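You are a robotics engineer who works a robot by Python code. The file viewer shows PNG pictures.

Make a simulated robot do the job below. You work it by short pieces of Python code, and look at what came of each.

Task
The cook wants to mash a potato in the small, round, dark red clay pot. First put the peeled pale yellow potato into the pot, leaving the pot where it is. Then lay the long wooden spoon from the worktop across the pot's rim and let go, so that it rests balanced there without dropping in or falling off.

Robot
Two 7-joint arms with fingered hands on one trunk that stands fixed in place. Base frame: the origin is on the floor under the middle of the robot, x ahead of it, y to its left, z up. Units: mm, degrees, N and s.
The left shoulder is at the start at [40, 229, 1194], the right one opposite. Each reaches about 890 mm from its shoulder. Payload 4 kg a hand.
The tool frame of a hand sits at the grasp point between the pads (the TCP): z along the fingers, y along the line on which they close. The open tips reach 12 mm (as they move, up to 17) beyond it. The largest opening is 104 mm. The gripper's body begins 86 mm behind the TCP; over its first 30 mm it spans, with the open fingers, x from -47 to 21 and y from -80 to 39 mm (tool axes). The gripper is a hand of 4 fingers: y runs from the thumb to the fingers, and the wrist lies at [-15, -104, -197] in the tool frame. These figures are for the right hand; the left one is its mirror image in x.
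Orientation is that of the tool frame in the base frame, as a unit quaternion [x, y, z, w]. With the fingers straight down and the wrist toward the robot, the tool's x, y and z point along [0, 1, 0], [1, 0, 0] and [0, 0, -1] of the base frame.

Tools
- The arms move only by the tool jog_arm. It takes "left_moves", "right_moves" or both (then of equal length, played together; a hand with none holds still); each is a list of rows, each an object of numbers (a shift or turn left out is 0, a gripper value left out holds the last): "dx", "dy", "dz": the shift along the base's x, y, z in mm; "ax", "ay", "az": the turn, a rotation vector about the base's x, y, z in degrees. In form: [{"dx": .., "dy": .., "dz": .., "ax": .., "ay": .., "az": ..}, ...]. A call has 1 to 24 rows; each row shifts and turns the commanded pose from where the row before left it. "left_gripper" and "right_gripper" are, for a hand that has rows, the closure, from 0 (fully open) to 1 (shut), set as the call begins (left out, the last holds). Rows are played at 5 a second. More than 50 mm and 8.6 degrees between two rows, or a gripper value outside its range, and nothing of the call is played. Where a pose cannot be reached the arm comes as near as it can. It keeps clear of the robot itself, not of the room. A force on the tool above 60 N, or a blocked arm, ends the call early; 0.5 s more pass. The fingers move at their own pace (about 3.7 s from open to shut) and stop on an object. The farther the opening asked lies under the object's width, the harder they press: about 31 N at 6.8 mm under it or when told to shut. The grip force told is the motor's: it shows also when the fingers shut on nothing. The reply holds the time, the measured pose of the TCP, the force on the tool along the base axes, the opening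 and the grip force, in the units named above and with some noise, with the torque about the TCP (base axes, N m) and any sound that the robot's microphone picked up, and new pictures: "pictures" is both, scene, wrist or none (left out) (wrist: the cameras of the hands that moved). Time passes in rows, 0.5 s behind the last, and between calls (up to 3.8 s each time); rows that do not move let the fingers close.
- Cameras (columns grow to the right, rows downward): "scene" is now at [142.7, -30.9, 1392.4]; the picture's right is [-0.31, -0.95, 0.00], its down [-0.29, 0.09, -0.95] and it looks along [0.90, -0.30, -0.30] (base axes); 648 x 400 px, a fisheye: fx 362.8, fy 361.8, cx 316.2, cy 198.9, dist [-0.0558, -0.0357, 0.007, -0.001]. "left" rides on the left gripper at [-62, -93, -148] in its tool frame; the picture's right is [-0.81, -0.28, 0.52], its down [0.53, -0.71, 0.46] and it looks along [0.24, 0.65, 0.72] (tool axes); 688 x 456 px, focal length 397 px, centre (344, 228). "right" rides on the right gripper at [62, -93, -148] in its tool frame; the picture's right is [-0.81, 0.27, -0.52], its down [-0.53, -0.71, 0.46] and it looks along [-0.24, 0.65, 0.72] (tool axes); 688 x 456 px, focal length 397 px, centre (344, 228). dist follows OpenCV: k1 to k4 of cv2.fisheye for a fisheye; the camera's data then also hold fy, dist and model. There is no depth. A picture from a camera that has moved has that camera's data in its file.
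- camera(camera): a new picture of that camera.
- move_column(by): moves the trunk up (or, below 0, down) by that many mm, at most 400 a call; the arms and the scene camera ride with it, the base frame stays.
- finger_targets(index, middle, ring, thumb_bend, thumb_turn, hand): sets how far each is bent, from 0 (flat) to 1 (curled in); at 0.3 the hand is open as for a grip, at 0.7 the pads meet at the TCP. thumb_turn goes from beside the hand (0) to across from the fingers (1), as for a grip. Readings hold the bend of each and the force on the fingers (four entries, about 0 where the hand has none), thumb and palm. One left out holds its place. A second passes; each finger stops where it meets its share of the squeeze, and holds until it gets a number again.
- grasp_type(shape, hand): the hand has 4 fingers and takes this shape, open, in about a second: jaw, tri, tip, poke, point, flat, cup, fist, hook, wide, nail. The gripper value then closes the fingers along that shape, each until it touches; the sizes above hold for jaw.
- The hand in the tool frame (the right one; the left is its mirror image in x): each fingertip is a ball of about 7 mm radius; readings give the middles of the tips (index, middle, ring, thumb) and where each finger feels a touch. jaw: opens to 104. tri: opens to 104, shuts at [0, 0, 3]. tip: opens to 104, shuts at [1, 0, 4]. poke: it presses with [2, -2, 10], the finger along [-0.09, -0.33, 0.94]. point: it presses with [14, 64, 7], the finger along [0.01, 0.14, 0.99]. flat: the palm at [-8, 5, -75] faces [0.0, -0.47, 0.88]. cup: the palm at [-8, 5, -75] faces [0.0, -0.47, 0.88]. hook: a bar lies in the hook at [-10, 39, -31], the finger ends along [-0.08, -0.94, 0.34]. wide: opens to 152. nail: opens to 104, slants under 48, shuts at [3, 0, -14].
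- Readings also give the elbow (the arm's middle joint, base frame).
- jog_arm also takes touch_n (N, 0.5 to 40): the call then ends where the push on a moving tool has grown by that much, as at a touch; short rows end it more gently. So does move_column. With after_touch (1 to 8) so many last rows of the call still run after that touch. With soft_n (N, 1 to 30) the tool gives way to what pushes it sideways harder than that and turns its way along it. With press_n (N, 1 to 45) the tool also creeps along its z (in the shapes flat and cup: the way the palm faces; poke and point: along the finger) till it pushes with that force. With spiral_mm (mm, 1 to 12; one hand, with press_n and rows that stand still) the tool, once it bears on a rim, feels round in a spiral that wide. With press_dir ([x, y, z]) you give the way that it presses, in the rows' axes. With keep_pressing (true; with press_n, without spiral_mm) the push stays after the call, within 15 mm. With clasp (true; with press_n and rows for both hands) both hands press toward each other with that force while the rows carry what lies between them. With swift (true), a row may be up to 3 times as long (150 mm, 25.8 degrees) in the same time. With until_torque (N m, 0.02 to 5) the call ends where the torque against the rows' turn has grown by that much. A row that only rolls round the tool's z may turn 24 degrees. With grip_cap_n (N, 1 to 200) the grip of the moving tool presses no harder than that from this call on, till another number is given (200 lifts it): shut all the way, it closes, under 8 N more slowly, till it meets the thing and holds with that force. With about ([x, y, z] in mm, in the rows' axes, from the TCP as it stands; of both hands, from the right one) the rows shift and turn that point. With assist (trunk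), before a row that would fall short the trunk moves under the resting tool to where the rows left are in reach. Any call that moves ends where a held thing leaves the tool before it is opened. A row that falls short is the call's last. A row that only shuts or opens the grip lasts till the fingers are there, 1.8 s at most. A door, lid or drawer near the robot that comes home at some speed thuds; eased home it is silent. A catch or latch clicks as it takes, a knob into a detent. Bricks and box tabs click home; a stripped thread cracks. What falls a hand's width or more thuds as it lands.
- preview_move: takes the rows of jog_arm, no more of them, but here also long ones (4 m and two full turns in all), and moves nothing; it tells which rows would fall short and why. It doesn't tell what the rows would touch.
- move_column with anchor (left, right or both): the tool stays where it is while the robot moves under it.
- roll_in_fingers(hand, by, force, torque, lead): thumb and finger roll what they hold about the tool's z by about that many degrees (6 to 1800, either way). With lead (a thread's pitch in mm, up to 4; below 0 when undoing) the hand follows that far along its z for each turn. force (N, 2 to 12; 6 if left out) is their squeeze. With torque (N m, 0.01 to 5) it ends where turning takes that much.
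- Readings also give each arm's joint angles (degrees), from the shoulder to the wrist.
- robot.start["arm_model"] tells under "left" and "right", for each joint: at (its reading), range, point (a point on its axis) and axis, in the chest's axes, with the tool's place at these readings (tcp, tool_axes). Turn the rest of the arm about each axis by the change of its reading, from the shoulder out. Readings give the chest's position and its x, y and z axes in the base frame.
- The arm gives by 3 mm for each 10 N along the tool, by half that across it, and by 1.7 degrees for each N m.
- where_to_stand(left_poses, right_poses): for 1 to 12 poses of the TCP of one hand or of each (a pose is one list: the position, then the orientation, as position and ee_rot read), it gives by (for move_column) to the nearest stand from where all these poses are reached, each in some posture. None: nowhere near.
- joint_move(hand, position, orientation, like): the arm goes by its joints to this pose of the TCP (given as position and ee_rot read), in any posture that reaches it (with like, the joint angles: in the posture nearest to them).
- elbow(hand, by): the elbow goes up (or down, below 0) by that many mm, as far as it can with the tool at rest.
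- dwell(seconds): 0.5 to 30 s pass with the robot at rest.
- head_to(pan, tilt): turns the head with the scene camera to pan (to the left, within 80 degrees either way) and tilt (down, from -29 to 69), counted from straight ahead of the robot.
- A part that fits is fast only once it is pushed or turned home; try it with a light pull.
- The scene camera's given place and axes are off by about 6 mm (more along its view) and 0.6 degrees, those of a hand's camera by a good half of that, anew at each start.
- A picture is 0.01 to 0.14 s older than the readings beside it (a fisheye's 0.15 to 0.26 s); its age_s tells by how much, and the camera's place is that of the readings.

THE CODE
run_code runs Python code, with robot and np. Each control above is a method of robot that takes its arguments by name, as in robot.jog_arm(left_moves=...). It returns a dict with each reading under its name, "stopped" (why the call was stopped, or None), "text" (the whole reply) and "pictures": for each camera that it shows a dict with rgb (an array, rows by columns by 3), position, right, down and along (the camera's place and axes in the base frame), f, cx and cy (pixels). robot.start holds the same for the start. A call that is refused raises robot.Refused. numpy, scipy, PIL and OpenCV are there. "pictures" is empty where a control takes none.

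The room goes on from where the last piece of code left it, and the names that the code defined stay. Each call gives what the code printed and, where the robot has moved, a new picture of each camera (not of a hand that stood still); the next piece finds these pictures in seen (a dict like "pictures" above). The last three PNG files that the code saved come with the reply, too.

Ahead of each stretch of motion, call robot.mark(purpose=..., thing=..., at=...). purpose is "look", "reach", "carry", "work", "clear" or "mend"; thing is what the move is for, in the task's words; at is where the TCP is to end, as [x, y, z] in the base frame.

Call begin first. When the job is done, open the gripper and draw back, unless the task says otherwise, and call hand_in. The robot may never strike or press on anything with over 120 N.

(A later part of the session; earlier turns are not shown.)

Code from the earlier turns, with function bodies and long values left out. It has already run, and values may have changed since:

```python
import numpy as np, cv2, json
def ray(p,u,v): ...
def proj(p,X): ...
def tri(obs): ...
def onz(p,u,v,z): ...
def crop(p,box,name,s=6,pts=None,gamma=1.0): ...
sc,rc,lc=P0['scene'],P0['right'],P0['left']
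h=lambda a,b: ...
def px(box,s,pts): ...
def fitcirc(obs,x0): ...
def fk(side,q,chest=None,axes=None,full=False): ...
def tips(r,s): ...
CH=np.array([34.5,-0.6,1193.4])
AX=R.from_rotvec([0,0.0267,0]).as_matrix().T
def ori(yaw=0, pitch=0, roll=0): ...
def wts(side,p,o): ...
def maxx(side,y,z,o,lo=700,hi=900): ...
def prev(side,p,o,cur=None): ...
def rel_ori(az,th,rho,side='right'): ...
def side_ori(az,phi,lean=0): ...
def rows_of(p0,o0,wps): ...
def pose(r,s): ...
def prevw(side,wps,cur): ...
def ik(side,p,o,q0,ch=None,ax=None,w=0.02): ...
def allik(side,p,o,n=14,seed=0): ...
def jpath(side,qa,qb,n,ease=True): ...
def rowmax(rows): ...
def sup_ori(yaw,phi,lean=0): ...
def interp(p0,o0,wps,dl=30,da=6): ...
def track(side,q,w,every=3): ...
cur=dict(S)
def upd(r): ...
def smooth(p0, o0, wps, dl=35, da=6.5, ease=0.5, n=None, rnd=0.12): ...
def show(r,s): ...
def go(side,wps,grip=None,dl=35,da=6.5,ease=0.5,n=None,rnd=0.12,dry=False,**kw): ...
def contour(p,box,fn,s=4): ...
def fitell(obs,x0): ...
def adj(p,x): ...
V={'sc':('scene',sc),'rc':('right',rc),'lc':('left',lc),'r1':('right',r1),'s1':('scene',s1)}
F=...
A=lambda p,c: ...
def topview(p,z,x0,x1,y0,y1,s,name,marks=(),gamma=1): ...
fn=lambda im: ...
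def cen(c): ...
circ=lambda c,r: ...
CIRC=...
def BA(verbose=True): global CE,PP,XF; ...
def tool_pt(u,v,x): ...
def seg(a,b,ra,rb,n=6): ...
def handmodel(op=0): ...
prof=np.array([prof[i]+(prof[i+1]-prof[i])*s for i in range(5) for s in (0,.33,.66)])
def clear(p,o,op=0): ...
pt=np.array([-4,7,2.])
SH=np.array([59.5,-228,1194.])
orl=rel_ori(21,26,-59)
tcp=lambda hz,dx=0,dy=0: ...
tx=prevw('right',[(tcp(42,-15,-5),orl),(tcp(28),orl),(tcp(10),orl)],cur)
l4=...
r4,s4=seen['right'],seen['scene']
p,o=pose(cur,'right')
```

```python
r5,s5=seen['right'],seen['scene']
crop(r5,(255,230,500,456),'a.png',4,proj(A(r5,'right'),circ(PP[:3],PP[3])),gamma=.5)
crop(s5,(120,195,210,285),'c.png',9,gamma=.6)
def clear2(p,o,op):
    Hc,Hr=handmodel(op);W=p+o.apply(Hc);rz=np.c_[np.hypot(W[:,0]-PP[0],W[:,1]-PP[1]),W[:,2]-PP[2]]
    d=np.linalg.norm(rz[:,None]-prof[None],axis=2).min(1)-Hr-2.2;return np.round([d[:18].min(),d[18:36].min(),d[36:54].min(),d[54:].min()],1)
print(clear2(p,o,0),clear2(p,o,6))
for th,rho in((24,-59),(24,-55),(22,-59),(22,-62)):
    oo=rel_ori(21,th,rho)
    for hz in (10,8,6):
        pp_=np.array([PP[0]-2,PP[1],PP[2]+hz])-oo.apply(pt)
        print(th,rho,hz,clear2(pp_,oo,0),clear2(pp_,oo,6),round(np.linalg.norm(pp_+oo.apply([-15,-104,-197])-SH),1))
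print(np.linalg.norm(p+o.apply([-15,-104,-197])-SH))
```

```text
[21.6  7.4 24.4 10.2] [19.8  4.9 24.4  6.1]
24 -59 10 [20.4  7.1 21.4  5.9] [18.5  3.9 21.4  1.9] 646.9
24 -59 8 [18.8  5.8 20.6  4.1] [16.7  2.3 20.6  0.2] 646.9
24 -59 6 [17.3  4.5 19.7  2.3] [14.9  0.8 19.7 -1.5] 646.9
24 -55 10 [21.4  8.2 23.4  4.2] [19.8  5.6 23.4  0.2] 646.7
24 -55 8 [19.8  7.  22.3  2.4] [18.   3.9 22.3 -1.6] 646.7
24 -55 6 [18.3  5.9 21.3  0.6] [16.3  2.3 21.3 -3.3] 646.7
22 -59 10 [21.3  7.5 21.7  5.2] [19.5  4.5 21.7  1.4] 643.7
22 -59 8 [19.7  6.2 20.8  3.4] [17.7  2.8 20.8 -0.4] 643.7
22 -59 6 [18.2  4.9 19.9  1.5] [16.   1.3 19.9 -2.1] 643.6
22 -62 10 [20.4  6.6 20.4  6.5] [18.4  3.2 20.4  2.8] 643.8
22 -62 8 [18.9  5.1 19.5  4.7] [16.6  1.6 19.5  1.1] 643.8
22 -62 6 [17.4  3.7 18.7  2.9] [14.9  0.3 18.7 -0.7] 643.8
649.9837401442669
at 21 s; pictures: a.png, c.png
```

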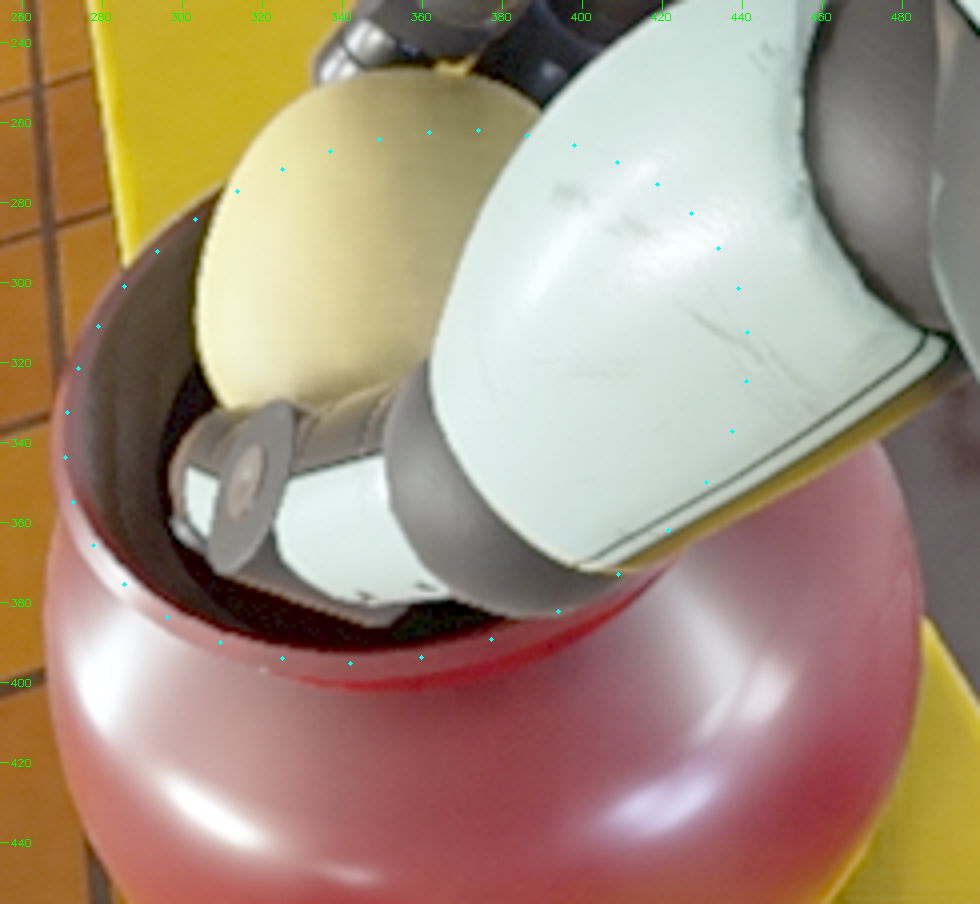

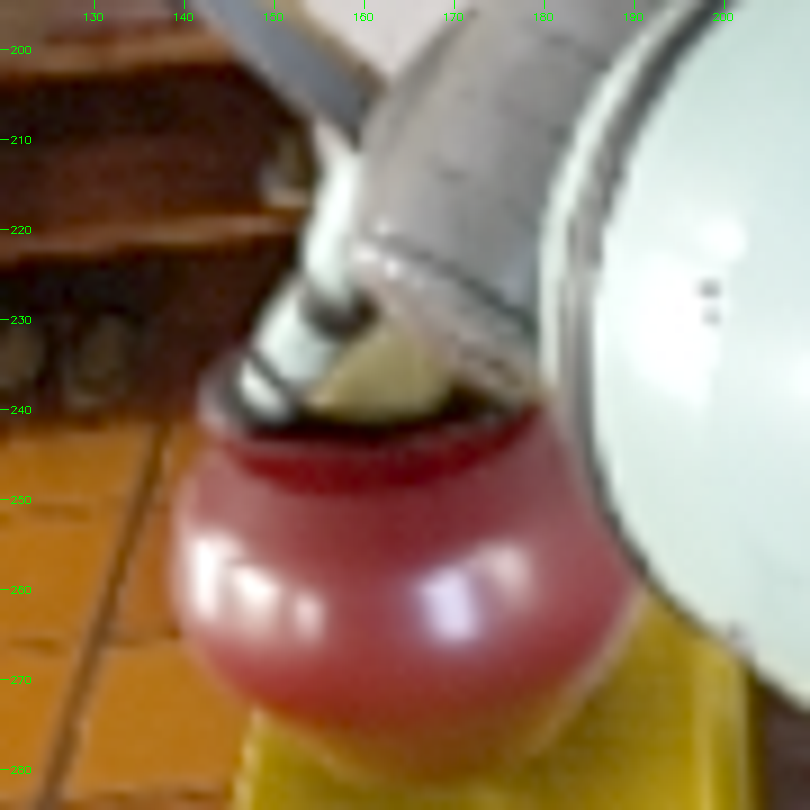

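```python
tx=robot.preview_move(right_moves=[{'dx':0.0}]);print(tx['text']);print(tips(cur,'right'))
oo=rel_ori(21,22,-62);pp_=np.array([PP[0]-2,PP[1],PP[2]+8])-oo.apply(pt)
print(prevw('right',[(pp_,oo)],cur));print(pp_+oo.apply(cur['right_fingertips']))
```

```text
every row is in reach
right fingertips at the last pose, as now bent (base frame): [[884.0, 69.0, 1129.0], [882.0, 54.0, 1116.0], [904.0, 17.0, 1118.0], [834.0, 96.0, 1118.0]]
[[ 885.874   68.437 1129.258]
 [ 883.815   54.619 1115.488]
 [ 906.666   17.853 1116.887]
 [ 836.338   95.77  1119.343]]
every row is in reach
right fingertips at the last pose, as now bent (base frame): [[883.0, 70.0, 1125.0], [882.0, 57.0, 1111.0], [903.0, 19.0, 1112.0], [834.0, 99.0, 1113.0]]
[[ 885.437   70.028 1125.225]
 [ 883.924   57.201 1110.462]
 [ 906.02    19.95  1110.643]
 [ 837.023   98.995 1114.443]]
at 21 s; pictures: scene
```

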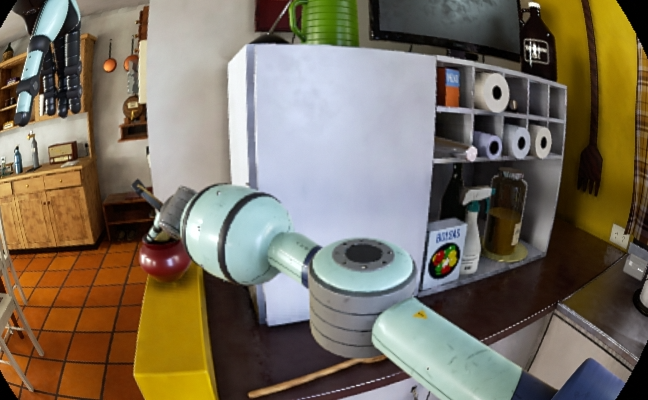

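```python
oo=rel_ori(21,23,-59);pp_=np.array([PP[0]-2,PP[1],PP[2]+8])-oo.apply(pt)
r=go('right',[(pp_,oo)],n=3,ease=0.3,touch_n=2)
p,o=pose(cur,'right');print(p+o.apply(pt),clear2(p,o,0),clear2(p,o,7))
robot.mark(purpose='clear',thing='peeled pale yellow potato',at=[float(x) for x in p])
r=upd(robot.finger_targets(index=0.37,middle=0.40,hand='right'));show(r,'right')
```

```text
3 rows [2.3 1.3 6.2 3.4]
stopped None t 22.5
  position [849.3, 80.9, 1115.8]
  ee_rot [0.756, 0.481, 0.426, -0.124]
  force [0.8, -0.8, -0.5]
  ft_torque [0.05, -0.01, 0.0]
  width 43.1
  gripper_force 8.7
  bend [0.46, 0.45, 0.17, 0.44, 0.98]
  finger forces [4.3, 3.8, 0.1, 0.0, 8.4, 0.0]
  fingertips [[7.5, 35.7, 5.0], [-11.9, 38.6, 4.9], [-28.9, 76.8, -6.4], [6.1, -21.7, 3.4]]
  joint angles [94.9, -4.2, -100.8, 36.8, -135.8, 33.8, -62.0]
 chest [17.5, 0.8, 1194.5]
 * right_touch: [[5.2, 31.6, 5.2], [-9.8, 34.2, 3.6], -, [4.3, -19.0, 2.9]]
 * right joints allow a turn about the tool's z of: [0.0, -50.0]
[ 855.485   76.063 1113.09 ] [21.4  7.4 20.5  3.1] [18.8  3.7 20.5 -1.3]
stopped None t 23.7
  position [849.0, 80.8, 1116.1]
  ee_rot [0.756, 0.481, 0.426, -0.124]
  force [0.1, 1.1, 0.4]
  ft_torque [-0.03, 0.03, 0.04]
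  width 55.7
  gripper_force 0.3
  bend [0.37, 0.4, 0.17, 0.44, 0.98]
  finger forces [0.0, 0.2, 0.1, 0.1, 0.4, 0.0]
  fingertips [[7.6, 48.4, 5.2], [-12.0, 45.8, 5.9], [-28.9, 76.8, -6.4], [6.1, -21.7, 3.4]]
  joint angles [95.0, -4.0, -100.8, 37.4, -136.1, 34.0, -61.5]
 chest [15.8, 0.7, 1194.9]
 * left_mean force: [-0.34, -0.15, -0.04]
 * right_mean force: [0.38, 0.03, 0.04]
 * right_touch: [-, -, -, [2.7, -30.3, 5.0]]
at 24 s; pictures: scene, right
```

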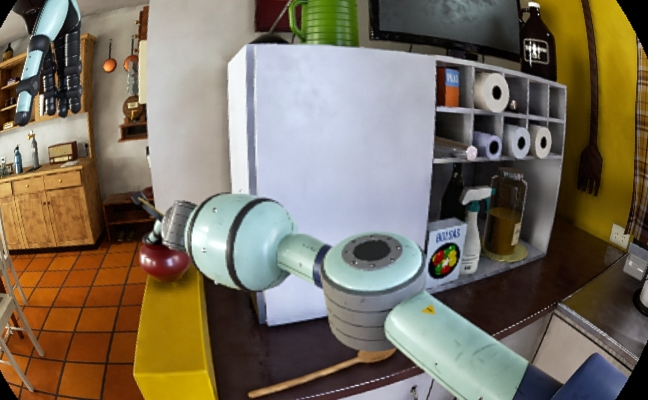

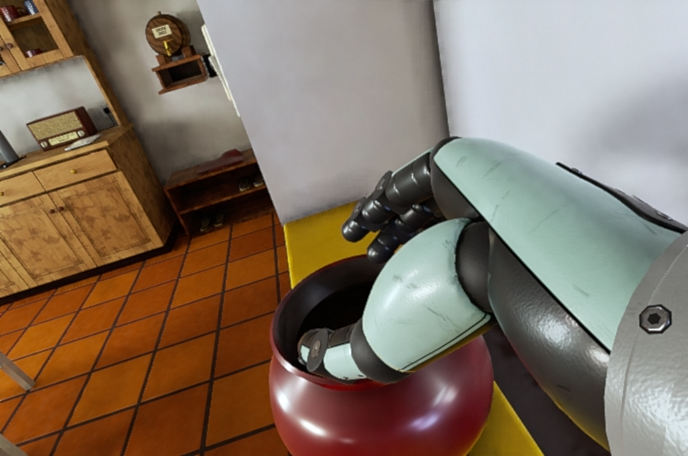

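```python
r6=seen['right']
crop(r6,(255,230,500,456),'a.png',4,proj(A(r6,'right'),circ(PP[:3],PP[3])),gamma=.45)
def vcam(p,o,side='right'):
    sg=1 if side=='right' else -1
    return dict(position=p+o.apply([62*sg,-93,-148]),right=o.apply([-.81,.27*sg,-.52*sg]),down=o.apply([-.53*sg,-.71,.46]),along=o.apply([-.24*sg,.65,.72]),f=397.4,cx=344,cy=228)
park=(np.array([490,-430,1050.]),rel_ori(30,32,-55))
vc=vcam(*park);print(vc['position'],proj(vc,np.array([[556,-51,925],[593,-264,925],[608,-352,925],[600,-300,1100],[650,-150,1140],[860,77,1105]])))
p,o=pose(cur,'right')
wps=[(p+[-1,-1,45],o),([680,10,1170],rel_ori(24,27,-58)),([560,-200,1120],rel_ori(28,30,-56)),park]
w=go('right',wps,dry=True,dl=44,ease=0.7,rnd=0.02,n=24)
for p_,o_ in w[:5]: print(p_,clear2(p_,o_,7))
print([round(min(np.hypot(max(0,745-q[0]),max(0,q[1]+105)) for q in p_+o_.apply([[-29,77,-6],[7,60,0],[0,8,25]]))) for p_,o_ in w])
q=track('right',cur['right_joint angles'],w);print(fk('right',q,CH,AX,True)[2])
```

```text
[ 363.05  -442.132 1184.66 ] [[-105.145  396.76 ]
 [ 165.814  335.564]
 [ 267.932  312.735]
 [ 121.062  138.662]
 [ -88.422   78.596]
 [ -97.618   81.939]]
24 rows [ 40.7   1.1 715.6  15.1]
every row is in reach
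right fingertips at the last pose, as now bent (base frame): [[539.0, -437.0, 1059.0], [533.0, -450.0, 1046.0], [556.0, -479.0, 1049.0], [472.0, -416.0, 1046.0]]
[ 848.742   80.542 1127.719] [29.8 14.4 27.  10. ]
[ 848.376   80.176 1144.179] [45.5 30.3 39.1 26.3]
[ 842.286   77.456 1159.098] [61.  45.3 51.2 41. ]
[ 821.46    68.773 1162.506] [65.1 48.2 53.9 46.9]
[ 795.306   57.907 1163.892] [62.7 49.2 58.8 59.7]
[125, 125, 122, 114, 103, 92, 79, 66, 47, 34, 50, 69, 88, 107, 123, 134, 144, 153, 161, 169, 176, 181, 186, 189]
[ 842.   77. 1159.] [  99.   -1.  -99.   43. -132.   38.  -64.] 0.0
[ 766.   46. 1165.] [ 104.   15.  -99.   75. -139.   50.  -53.] 0.0
[ 673.   -3. 1167.] [ 108.   29.  -99.  102. -138.   59.  -48.] 0.0
[ 614. -105. 1143.] [ 109.   50. -102.  120. -139.   55.  -53.] 0.0
[ 558. -208. 1118.] [ 111.   72. -106.  130. -135.   46.  -67.] 0.0
[ 527. -307. 1087.] [ 111.   89. -109.  128. -121.   36.  -93.] 0.0
[ 504. -385. 1064.] [ 109.   99. -109.  122. -100.   31. -122.] 0.0
[ 490. -430. 1050.] [ 110.  104. -110.  117.  -86.   30. -141.] 0.0
[[  58.51  -158.5   1193.459]
 [  58.51  -229.5   1193.459]
 [  35.657 -329.945 1185.661]
 [  11.943 -571.143 1166.735]
 [ 117.281 -576.291 1165.752]
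 [ 325.534 -524.651 1168.469]
 [ 370.898 -509.161 1141.494]]
at 24 s; pictures: scene, a.png
```

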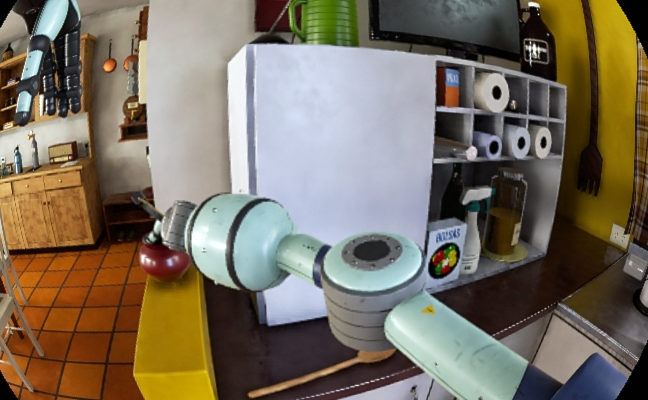

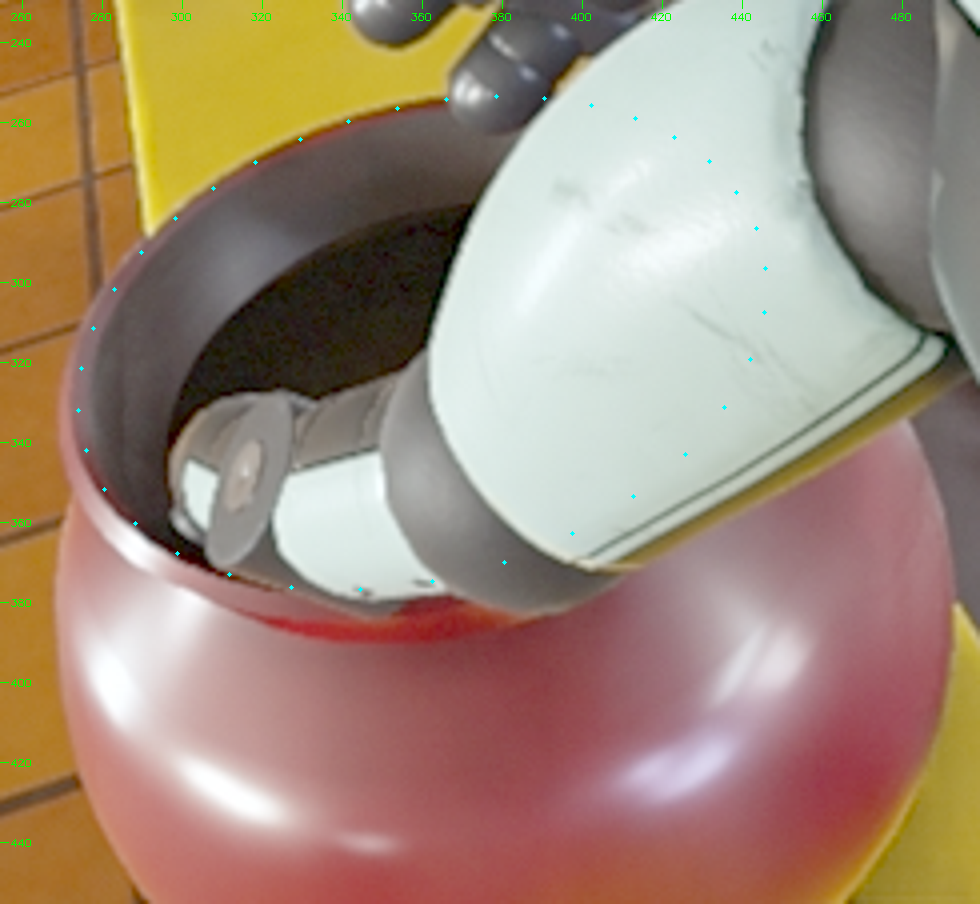

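```python
print('right-hand units',onz(A(sc,'scene'),557,302,920),onz(A(sc,'scene'),622,348,920))
print('cabinet side',tri([(A(sc,'scene'),*h(471,495)),(A(lc,'left'),*h(872,128))]),onz(A(lc,'left'),*h(872,128),922),onz(A(lc,'left'),*h(1078,340),922))
park=(np.array([450,-370,1040.]),rel_ori(48,28,-62))
vc=vcam(*park);print(vc['position'],proj(vc,np.array([[556,-51,925],[593,-264,925],[608,-352,925],[600,-300,1100],[650,-150,1140],[860,77,1105]])))
wps=[(p+[-1,-1,45],o),([660,15,1170],rel_ori(27,27,-59)),([545,-180,1110],rel_ori(38,28,-60)),park]
w=go('right',wps,dry=True,dl=44,ease=0.7,rnd=0.03,n=24)
for p_,o_ in w[:3]: print(p_,clear2(p_,o_,7))
print([round(min(np.hypot(max(0,745-q[0]),max(0,q[1]+105)) for q in p_+o_.apply([[-29,77,-6],[7,60,0],[0,8,25]]))) for p_,o_ in w])
q=track('right',cur['right_joint angles'],w);print(fk('right',q,CH,AX,True)[2])
```

```text
right-hand units [ 528.821 -814.677  920.   ] [ 250.234 -815.608  920.   ]
cabinet side (array([1186.424, -106.746,  912.126]), [1.4, 1.4]) [1174.139 -105.712  922.   ] [ 763.798 -109.596  922.   ]
[ 333.888 -429.988 1171.593] [[108.955 300.536]
 [299.96  272.88 ]
 [390.227 260.01 ]
 [275.724  87.378]
 [125.791  49.915]
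 [109.663  64.983]]
24 rows [ 39.4   1.8 690.1  27.2]
every row is in reach
right fingertips at the last pose, as now bent (base frame): [[499.0, -365.0, 1048.0], [497.0, -378.0, 1033.0], [526.0, -401.0, 1032.0], [429.0, -360.0, 1038.0]]
[ 848.75    80.55  1127.357] [29.5 14.  26.8  9.7]
[ 848.062   80.086 1142.958] [44.4 29.1 38.1 25. ]
[ 841.315   77.565 1156.647] [58.8 43.  48.7 38.6]
[125, 124, 122, 116, 108, 99, 89, 79, 68, 56, 55, 72, 89, 107, 125, 140, 154, 167, 179, 190, 200, 208, 214, 219]
[ 841.   78. 1157.] [  99.   -1. -100.   43. -133.   38.  -63.] 0.0
[ 768.   52. 1165.] [ 103.   14.  -99.   74. -138.   49.  -53.] 0.0
[ 670.   17. 1169.] [ 108.   28.  -99.  101. -138.   58.  -48.] 0.0
[ 608.  -74. 1143.] [ 108.   48. -101.  119. -139.   52.  -52.] 0.0
[ 550. -171. 1113.] [ 109.   70. -106.  129. -134.   38.  -68.] 0.0
[ 505. -260. 1081.] [ 109.   88. -110.  129. -109.   26. -104.] 0.0
[ 470. -330. 1055.] [ 111.  100. -114.  123.  -74.   27. -147.] 0.0
[ 450. -370. 1040.] [ 115.  105. -118.  119.  -60.   33. -166.] 0.0
[[  58.51  -158.5   1193.459]
 [  58.51  -229.5   1193.459]
 [  33.654 -329.169 1182.475]
 [   5.084 -568.95  1154.452]
 [ 110.355 -572.055 1148.789]
 [ 317.612 -516.619 1144.972]
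 [ 356.93  -487.079 1120.334]]
at 24 s; pictures: scene
```

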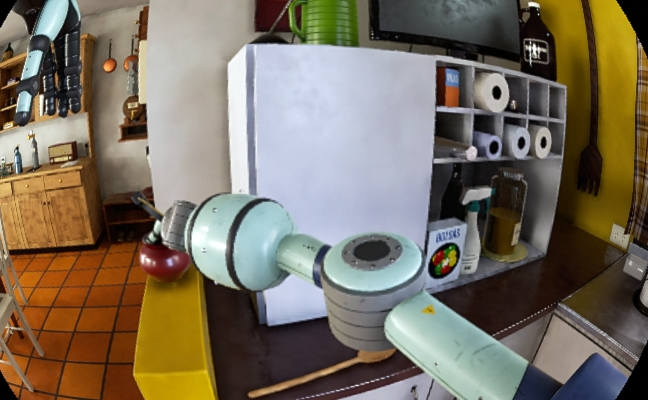

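```python
park=(np.array([455,-425,1045.]),rel_ori(43,28,-64))
vc=vcam(*park);print(vc['position'],proj(vc,np.array([[556,-51,925],[593,-264,925],[608,-352,925],[600,-300,1100],[650,-150,1140],[860,77,1105]])))
wps=[(p+[-1,-1,45],o),([660,15,1170],rel_ori(27,27,-59)),([545,-190,1110],rel_ori(35,28,-61)),park]
w=smooth(*pose(cur,'right'),wps,44,6.5,0.7,24,0.03)
tx=robot.preview_move(right_moves=rows_of(*pose(cur,'right'),w))['text'];print(tx)
if 'every row' in tx:
    robot.mark(purpose='clear',thing='peeled pale yellow potato',at=[float(x) for x in park[0]])
    r=go('right',wps,dl=44,ease=0.7,rnd=0.03,n=24)
    l7=robot.camera(camera='left')['pictures']['left']
```

```text
[ 336.061 -475.656 1177.983] [[ 45.323 337.006]
 [235.728 291.908]
 [321.018 271.902]
 [183.006 118.91 ]
 [ 35.903  87.047]
 [ 35.754  94.834]]
every row is in reach
right fingertips at the last pose, as now bent (base frame): [[504.0, -425.0, 1052.0], [500.0, -437.0, 1037.0], [527.0, -463.0, 1035.0], [435.0, -413.0, 1043.0]]
24 rows [ 41.9   1.4 734.   21.9]
stopped None t 29.7
  position [453.8, -423.8, 1043.7]
  ee_rot [0.688, 0.588, 0.359, -0.228]
  force [-0.4, -0.1, -0.1]
  ft_torque [-0.01, 0.01, -0.01]
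  width 56.4
  gripper_force 0.1
  bend [0.37, 0.4, 0.17, 0.44, 0.98]
  finger forces [0.1, 0.0, 0.0, 0.0, 0.0, 0.0]
  fingertips [[6.4, 50.0, 4.0], [-11.7, 46.4, 4.0], [-28.9, 76.8, -6.4], [6.1, -21.7, 3.4]]
  joint angles [114.7, 107.5, -115.5, 113.0, -58.3, 35.5, -166.6]
 chest [15.3, 0.6, 1195.2]
 * right joints allow a turn about the tool's z of: [350.0, 0.0]
at 30 s; pictures: scene, right
```

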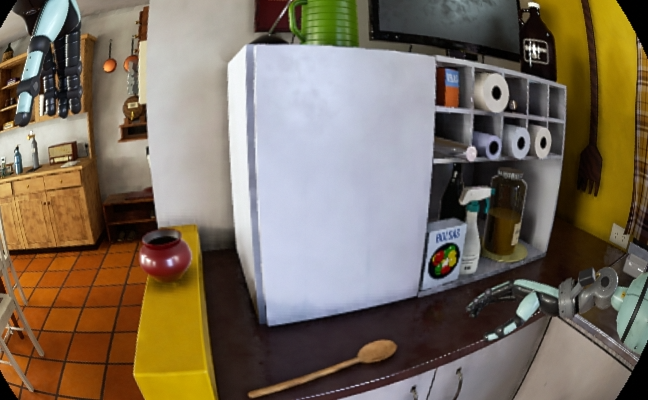

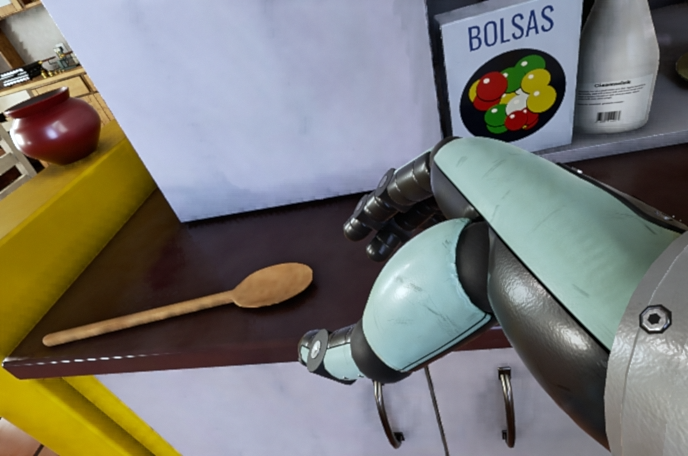

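```python
def avgpic(cam,n=5):
    ps=[robot.camera(camera=cam)['pictures'][cam] for i in range(n)]
    q=dict(ps[-1]);q['rgb']=np.mean([a['rgb'] for a in ps],0).round().astype(np.uint8);return q
r7=avgpic('right');s7=avgpic('scene')
crop(r7,(30,245,330,365),'a.png',5,gamma=.7)
crop(r7,(210,245,330,325),'b.png',10,gamma=.7)
crop(rc,(160,210,360,320),'c.png',7,gamma=.8)
```

```text
at 30 s; pictures: a.png, b.png, c.png
```

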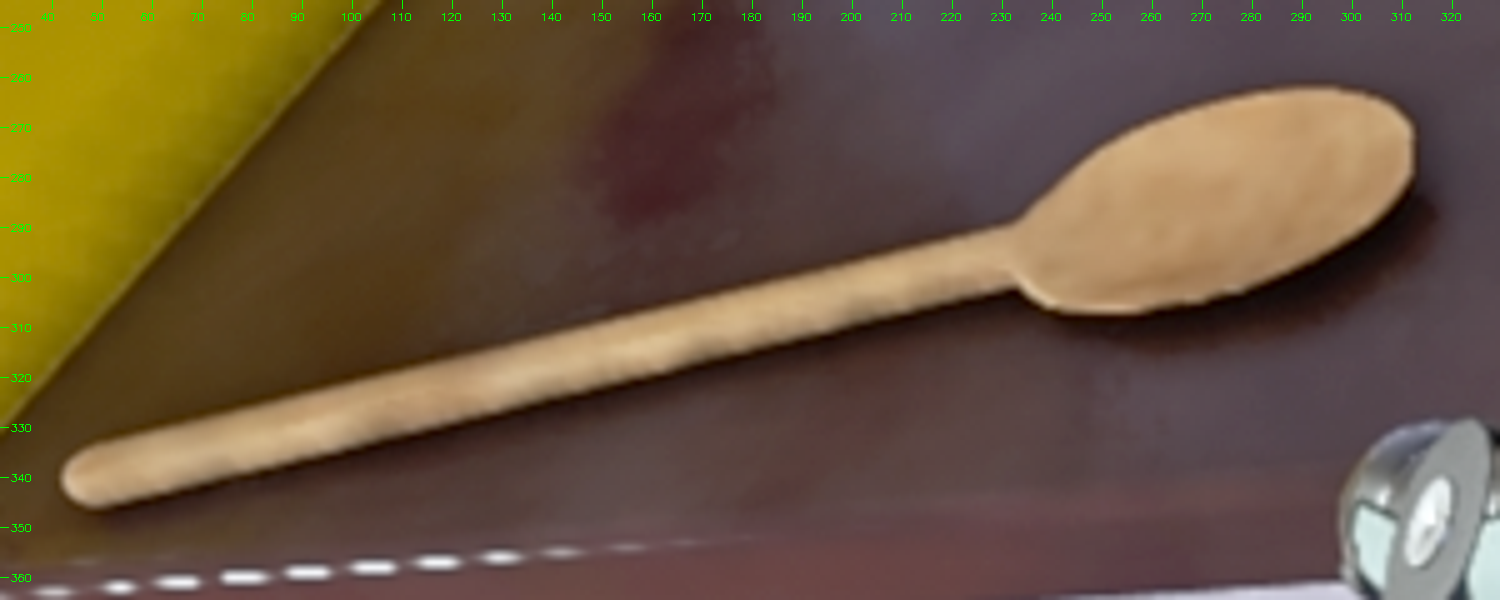

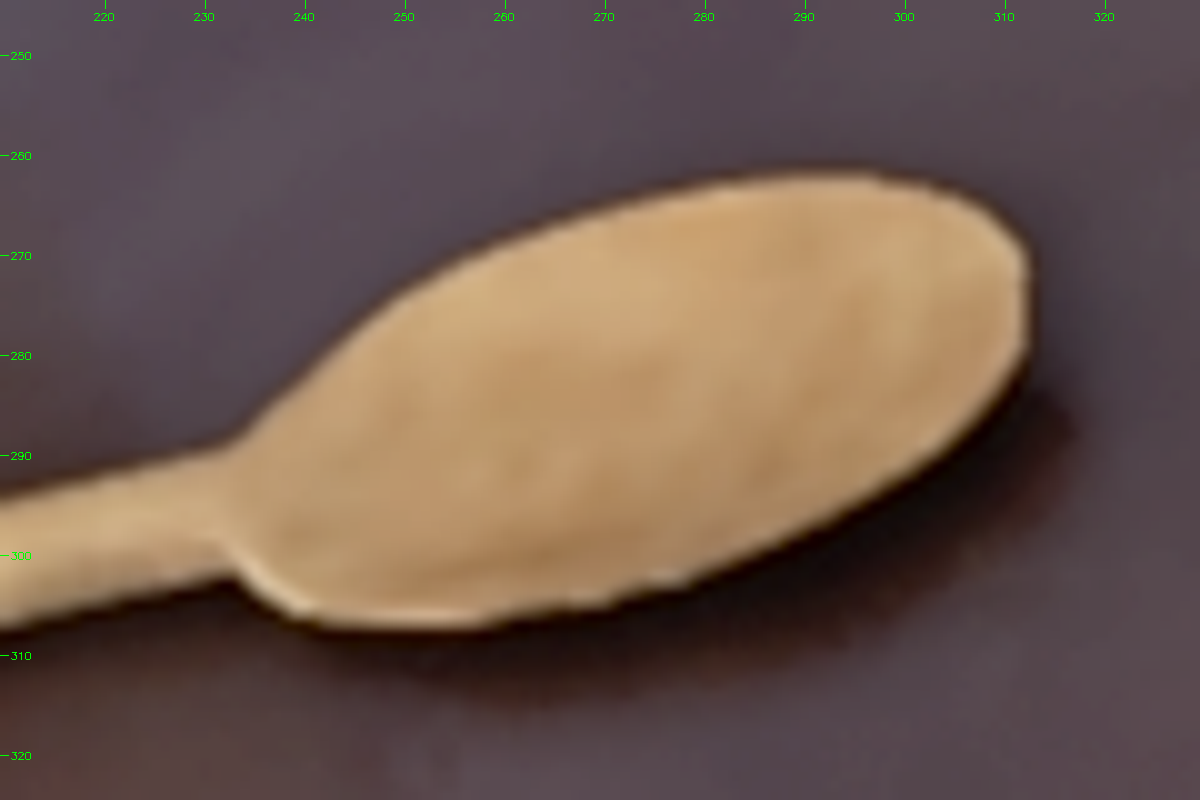

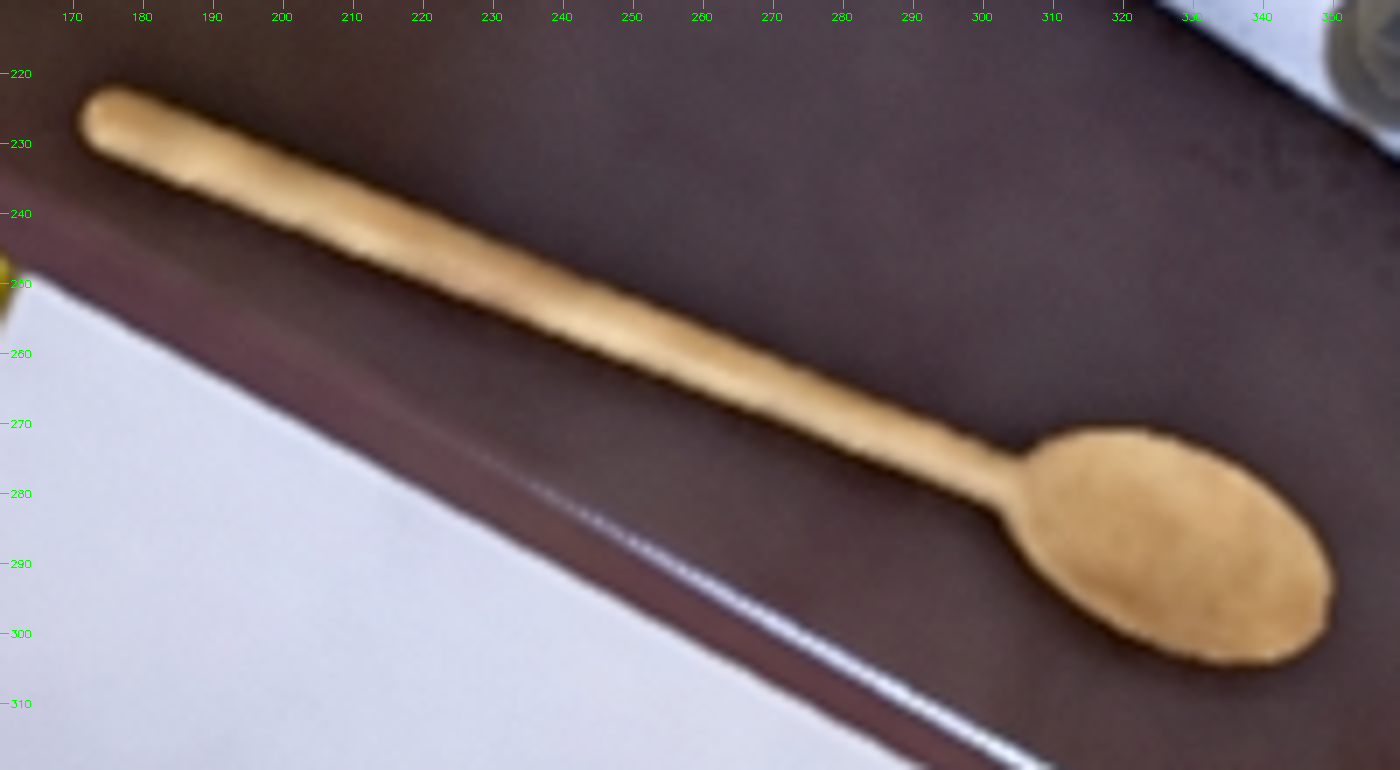

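```python
V['r7']=('right',r7)
F['hend']={'sc':(251.5,394),'rc':(175.8,226.6),'lc':(591,281.5),'r7':(49,339.6)}
F['sneck']={'sc':(357.8,359),'rc':(304,278.5),'r7':(232.5,295.5)}
F['stip']={'sc':(396.3,345.5),'rc':(349.3,295.5),'r7':(312.3,275)}
F['cabL']['r7']=(183,222.5);F['boxTL']['r7']=(441,26.5);F['boxBR']['r7']=(572.5,143.5)
BA()
wood=lambda im:(im[...,0]-im[...,2]>25)&(im[...,1]>62)
cs={'r7':contour(r7,(30,250,325,355),wood),'rc':contour(rc,(165,215,358,312),wood),'s7':contour(s7,(240,330,405,400),lambda im:(im[...,0]-im[...,2]>25)&(im[...,1]>50))}
cams={'r7':A(r7,'right'),'rc':A(rc,'right'),'s7':A(s7,'scene')}
E,N=XF['hend'],XF['sneck'];ax=(N-E)/np.linalg.norm(N-E);print(ax,np.degrees(np.arctan2(ax[1],ax[0])))
for k,c in cs.items():
    o=cams[k]['position'];n=np.cross(ax,E-o);n/=np.linalg.norm(n);m=np.cross(n,ax)
    D=np.array([ray(cams[k],*q)[1] for q in c]);Pp=o+D*(((E-o)@m)/(D@m))[:,None]
    s_=(Pp-E)@ax;l_=(Pp-E)@n
    print(k,'view',m,'s range',s_.min(),s_.max())
    out=[]
    for s0 in list(range(10,215,25))+[220,230,240,255,270,285]:
        mm=abs(s_-s0)<2;a=l_[mm];out.append((s0,round(a[a>0].mean()-a[a<0].mean(),1),round((a[a>0].mean()+a[a<0].mean())/2,1)))
    print([tuple(map(float,x)) for x in out])
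```

```text
{'scene': array([ 3.79 ,  1.016,  1.458,  0.279, -0.322,  0.114]), 'right': array([-0.919,  0.331, -2.862,  0.129,  0.101,  0.142]), 'left': array([ 1.669,  1.858, -0.844, -0.087, -0.014,  0.078])} 0.7424745222567788
pot [ 859.423   77.104 1104.983   42.866 1091.09    35.742] [1.506 0.47  1.299 0.357 1.473 0.597]
hend [554.3 -55.4 926. ] [1.2 1.1 1.3]
cabL [ 745.5 -123.9  923.1] [1.4 1.  1.3]
yFL [ 540.8  124.6 1009.3] [2.1 1.4 3. ]
yFR [ 542.8    8.4 1008.6] [2.1 1.1 2.9]
yBR [1172.7    9.  1009. ] [6.5 1.4 3.3]
stip [ 599.1 -343.9  931.5] [2.3 1.2 2. ]
sneck [ 588.3 -259.9  926.8] [1.3 1.  1.3]
cc [532.    0.2 922.1] [2.5 1.2 5.4]
cabR [ 744.5 -484.8  922.3] [0.8 1.5 1.8]
shelfR [  745.6 -1021.8   921.3] [1.9 6.7 2.6]
boxTL [ 748.4 -495.1 1089.1] [0.8 0.9 0.9]
boxBR [ 756.1 -619.8  935.1] [1.1 1.3 1.2]
potato [ 720.8 -402.4  938.8] [0.8 1.3 2.7]
yBL [1174.5  128.3 1009. ] [6.6 1.3 3.6]
[ 0.164 -0.986  0.004] -80.55498368120521
r7 view [ 0.743  0.121 -0.658] s range -8.71703587790871 291.4623554078144
[(10.0, 12.4, -0.6), (35.0, 12.4, -0.6), (60.0, 12.1, -0.4), (85.0, 11.6, -0.4), (110.0, 12.0, -0.2), (135.0, 11.3, -0.0), (160.0, 11.4, -0.1), (185.0, 11.3, 0.1), (210.0, 16.9, -1.7), (220.0, 26.6, -1.2), (230.0, 33.2, 0.2), (240.0, 35.8, 1.1), (255.0, 35.9, 2.0), (270.0, 31.8, 2.9), (285.0, 20.0, 3.6)]
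rc view [ 0.495  0.079 -0.865] s range -7.0737379998292464 295.3511373802526
[(10.0, 12.9, 0.1), (35.0, 12.8, -0.2), (60.0, 13.0, -0.0), (85.0, 12.4, 0.2), (110.0, 12.8, -0.0), (135.0, 12.5, -0.0), (160.0, 11.6, -0.1), (185.0, 12.1, 0.3), (210.0, 17.6, 0.6), (220.0, 33.0, 1.8), (230.0, 40.4, 2.1), (240.0, 44.5, 1.9), (255.0, 45.6, 1.4), (270.0, 42.2, 0.5), (285.0, 30.6, -0.4)]
s7 view [ 0.646  0.104 -0.756] s range -6.628937853547435 295.76350517458155
[(10.0, 12.5, 0.0), (35.0, 12.6, -0.2), (60.0, 12.5, 0.1), (85.0, 11.8, 0.1), (110.0, 11.9, 0.2), (135.0, 12.0, 0.3), (160.0, 11.5, 0.5), (185.0, 11.0, 0.9), (210.0, 16.2, 2.2), (220.0, 29.5, 3.3), (230.0, 36.1, 3.6), (240.0, 39.3, 3.0), (255.0, 40.5, 2.2), (270.0, 38.1, 1.0), (285.0, 27.2, -0.6)]
at 30 s; pictures: none, as the robot has not moved
```

```python
SG=85;SC=173
psi=np.degrees(np.arctan2(ax[1],ax[0]))+90
GS=E+SG*ax;GS[2]=931;os_=ori(psi,3)
SHL=np.array([57,229,1194.])
def place_pose(yaw,al,dz=0,d=None):
    d=SC-SG if d is None else d
    o=ori(yaw,al);return np.array([PP[0],PP[1],PP[2]+1+6+dz])-o.apply([-d,0,5.5]),o
for al in (8,10,12,14,16):
    best=min((np.linalg.norm(place_pose(y,al)[0]+ori(y,al).apply([15,-104,-197])-SHL),y) for y in range(0,50))
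    pl=place_pose(best[1],al,30);print(al,best,np.linalg.norm(pl[0]+pl[1].apply([15,-104,-197])-SHL))
W=[(GS+[0,0,70],os_),(GS,os_),(GS+[0,0,150],os_),([690,90,1160],ori(20,12)),place_pose(24,14,30),place_pose(24,14)]
print(prevw('left',W,cur));track('left',cur['left_joint angles'],interp(*pose(cur,'left'),W),4);print(place_pose(24,14))
```

```text
8 (np.float64(658.1765167539012), 27) 663.5801736595284
10 (np.float64(652.4152041461739), 26) 657.6522264495443
12 (np.float64(646.6995451571711), 25) 651.7564183705422
14 (np.float64(641.0504358851456), 24) 645.9134342748562
16 (np.float64(635.4893777273169), 23) 640.1445965499493
every row is in reach
left fingertips at the last pose, as now bent (base frame): [[875.0, 175.0, 1129.0], [869.0, 191.0, 1129.0], [862.0, 207.0, 1133.0], [769.0, 134.0, 1102.0]]
[ 470.   51. 1306.] [ 127.   26.  -78.  102.   90. -103.   77.] 0.0
[ 500.   -8. 1212.] [119.  19. -85. 104.  81. -97.  88.] 0.0
[ 531.  -66. 1118.] [111.   9. -93.  98.  71. -92.  95.] 0.0
[ 561. -125. 1024.] [ 103.   -3. -100.   85.   63.  -86.  100.] 0.0
[ 568. -139.  931.] [  94.   -7. -106.   80.   56.  -81.  104.] 0.0
[ 568. -139. 1051.] [104.  -5. -98.  80.  65. -87.  97.] 0.0
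[ 605.  -70. 1105.] [109.   4. -97.  83.  66. -88.  92.] 0.0
[ 653.   21. 1136.] [111.  14. -98.  84.  64. -87.  88.] 0.0
[ 716.  103. 1157.] [ 111.   19. -100.   76.   61.  -81.   80.] 0.0
[ 822.  157. 1147.] [ 105.    7. -100.   38.   62.  -67.   61.] 0.0
[ 822.  157. 1117.] [ 103.    9. -101.   41.   60.  -66.   65.] 0.0
(array([ 822.415,  156.955, 1117.32 ]), Rotation.from_matrix(array([[-0.407,  0.886,  0.221],
                            [ 0.914,  0.395,  0.098],
                            [-0.   ,  0.242, -0.97 ]])))
at 30 s; pictures: scene
```

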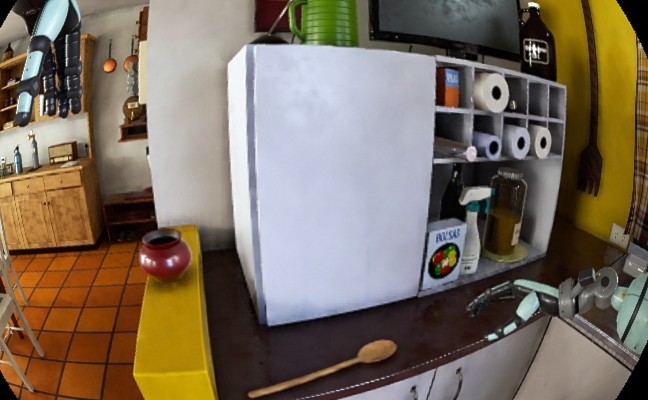

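```python
robot.mark(purpose='reach',thing='long wooden spoon',at=[float(x) for x in GS])
r=upd(robot.grasp_type(shape='tri',hand='left'));show(r,'left')
r=go('left',[(GS+[-8,12,110],os_),(GS+[0,0,35],os_)],grip=0.62,dl=36,ease=0.7)
```

```text
stopped None t 30.6
  position [440.3, 109.0, 1399.6]
  ee_rot [0.708, 0.706, 0.0, -0.001]
  force [0.4, -0.3, -0.3]
  ft_torque [0.0, 0.02, -0.01]
  width 102.1
  gripper_force 0.0
  bend [0.31, 0.3, 0.92, 0.3, 0.97]
  finger forces [0.0, 0.0, 0.0, 0.0, 0.0, 0.0]
  fingertips [[-8.1, 58.0, 2.4], [8.9, 59.3, 4.4], [24.7, -8.1, -51.5], [0.0, -59.7, 2.3]]
  joint angles [134.1, 30.1, -73.0, 92.1, 96.7, -109.9, 63.9]
 chest [15.4, 0.6, 1195.2]
20 rows [ 35.2   0.8 520.1  10.1]
stopped None t 35.8
  position [564.2, -140.4, 968.6]
  ee_rot [0.645, 0.764, 0.02, 0.018]
  force [-0.2, 0.2, 0.6]
  ft_torque [0.0, 0.03, 0.0]
  width 39.9
  gripper_force 0.2
  bend [0.55, 0.55, 0.95, 0.54, 1.0]
  finger forces [0.0, 0.1, 0.1, 0.0, 0.0, 0.1]
  fingertips [[-9.4, 27.3, 3.9], [9.0, 25.8, 3.4], [24.3, -6.4, -55.2], [0.1, -28.1, 2.6]]
  joint angles [88.2, -5.0, -92.8, 80.7, 48.0, -91.2, 96.2]
 chest [15.5, 0.7, 1195.3]
 * left joints allow a turn about the tool's z of: [130.0, -40.0]
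at 36 s; pictures: scene, left
```

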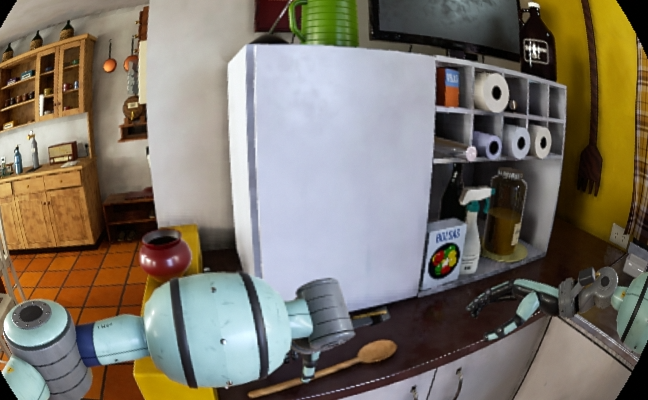

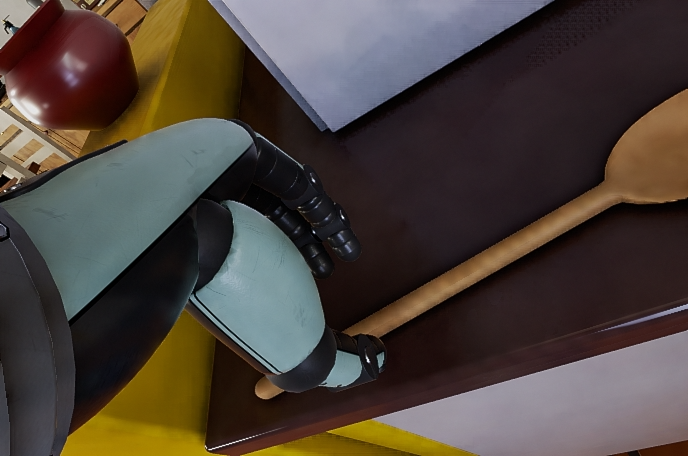

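```python
l8=seen['left'];st8=dict(cur);r8=robot.camera(camera='right')['pictures']['right']
line=np.array([E+s*ax for s in range(0,290,10)])
crop(l8,(240,80,688,420),'a.png',3,np.r_[proj(A(l8,'left'),line),proj(A(l8,'left'),tips(cur,'left'))],gamma=.6)
crop(r8,(20,150,330,380),'b.png',4,np.r_[proj(A(r8,'right'),line),proj(A(r8,'right'),tips(cur,'left'))],gamma=.6)
c=contour(l8,(340,80,688,345),lambda im:(im[...,0]-im[...,2]>22)&(im[...,1]>35));cam=A(l8,'left')
o=cam['position'];n=np.cross(ax,E-o);n/=np.linalg.norm(n);m=np.cross(n,ax)
D=np.array([ray(cam,*q)[1] for q in c]);Pp=o+D*(((E-o)@m)/(D@m))[:,None];s_=(Pp-E)@ax;l_=(Pp-E)@n;print(m,n)
for s0 in range(80,230,10):
    mm=abs(s_-s0)<2;a=l_[mm];print(s0,round(a[a>0].mean()-a[a<0].mean(),1),round((a[a>0].mean()+a[a<0].mean())/2,1))
```

```text
[ 0.491  0.078 -0.867] [0.855 0.144 0.498]
80 13.3 0.1
90 12.2 0.7
100 12.1 0.6
110 12.0 0.7
120 11.9 0.7
130 11.7 0.7
140 11.6 0.7
150 11.5 0.7
160 11.4 0.7
170 11.3 0.6
180 11.2 0.7
190 11.1 0.7
200 11.1 0.7
210 12.5 0.7
220 28.3 1.9
at 36 s; pictures: a.png, b.png
```

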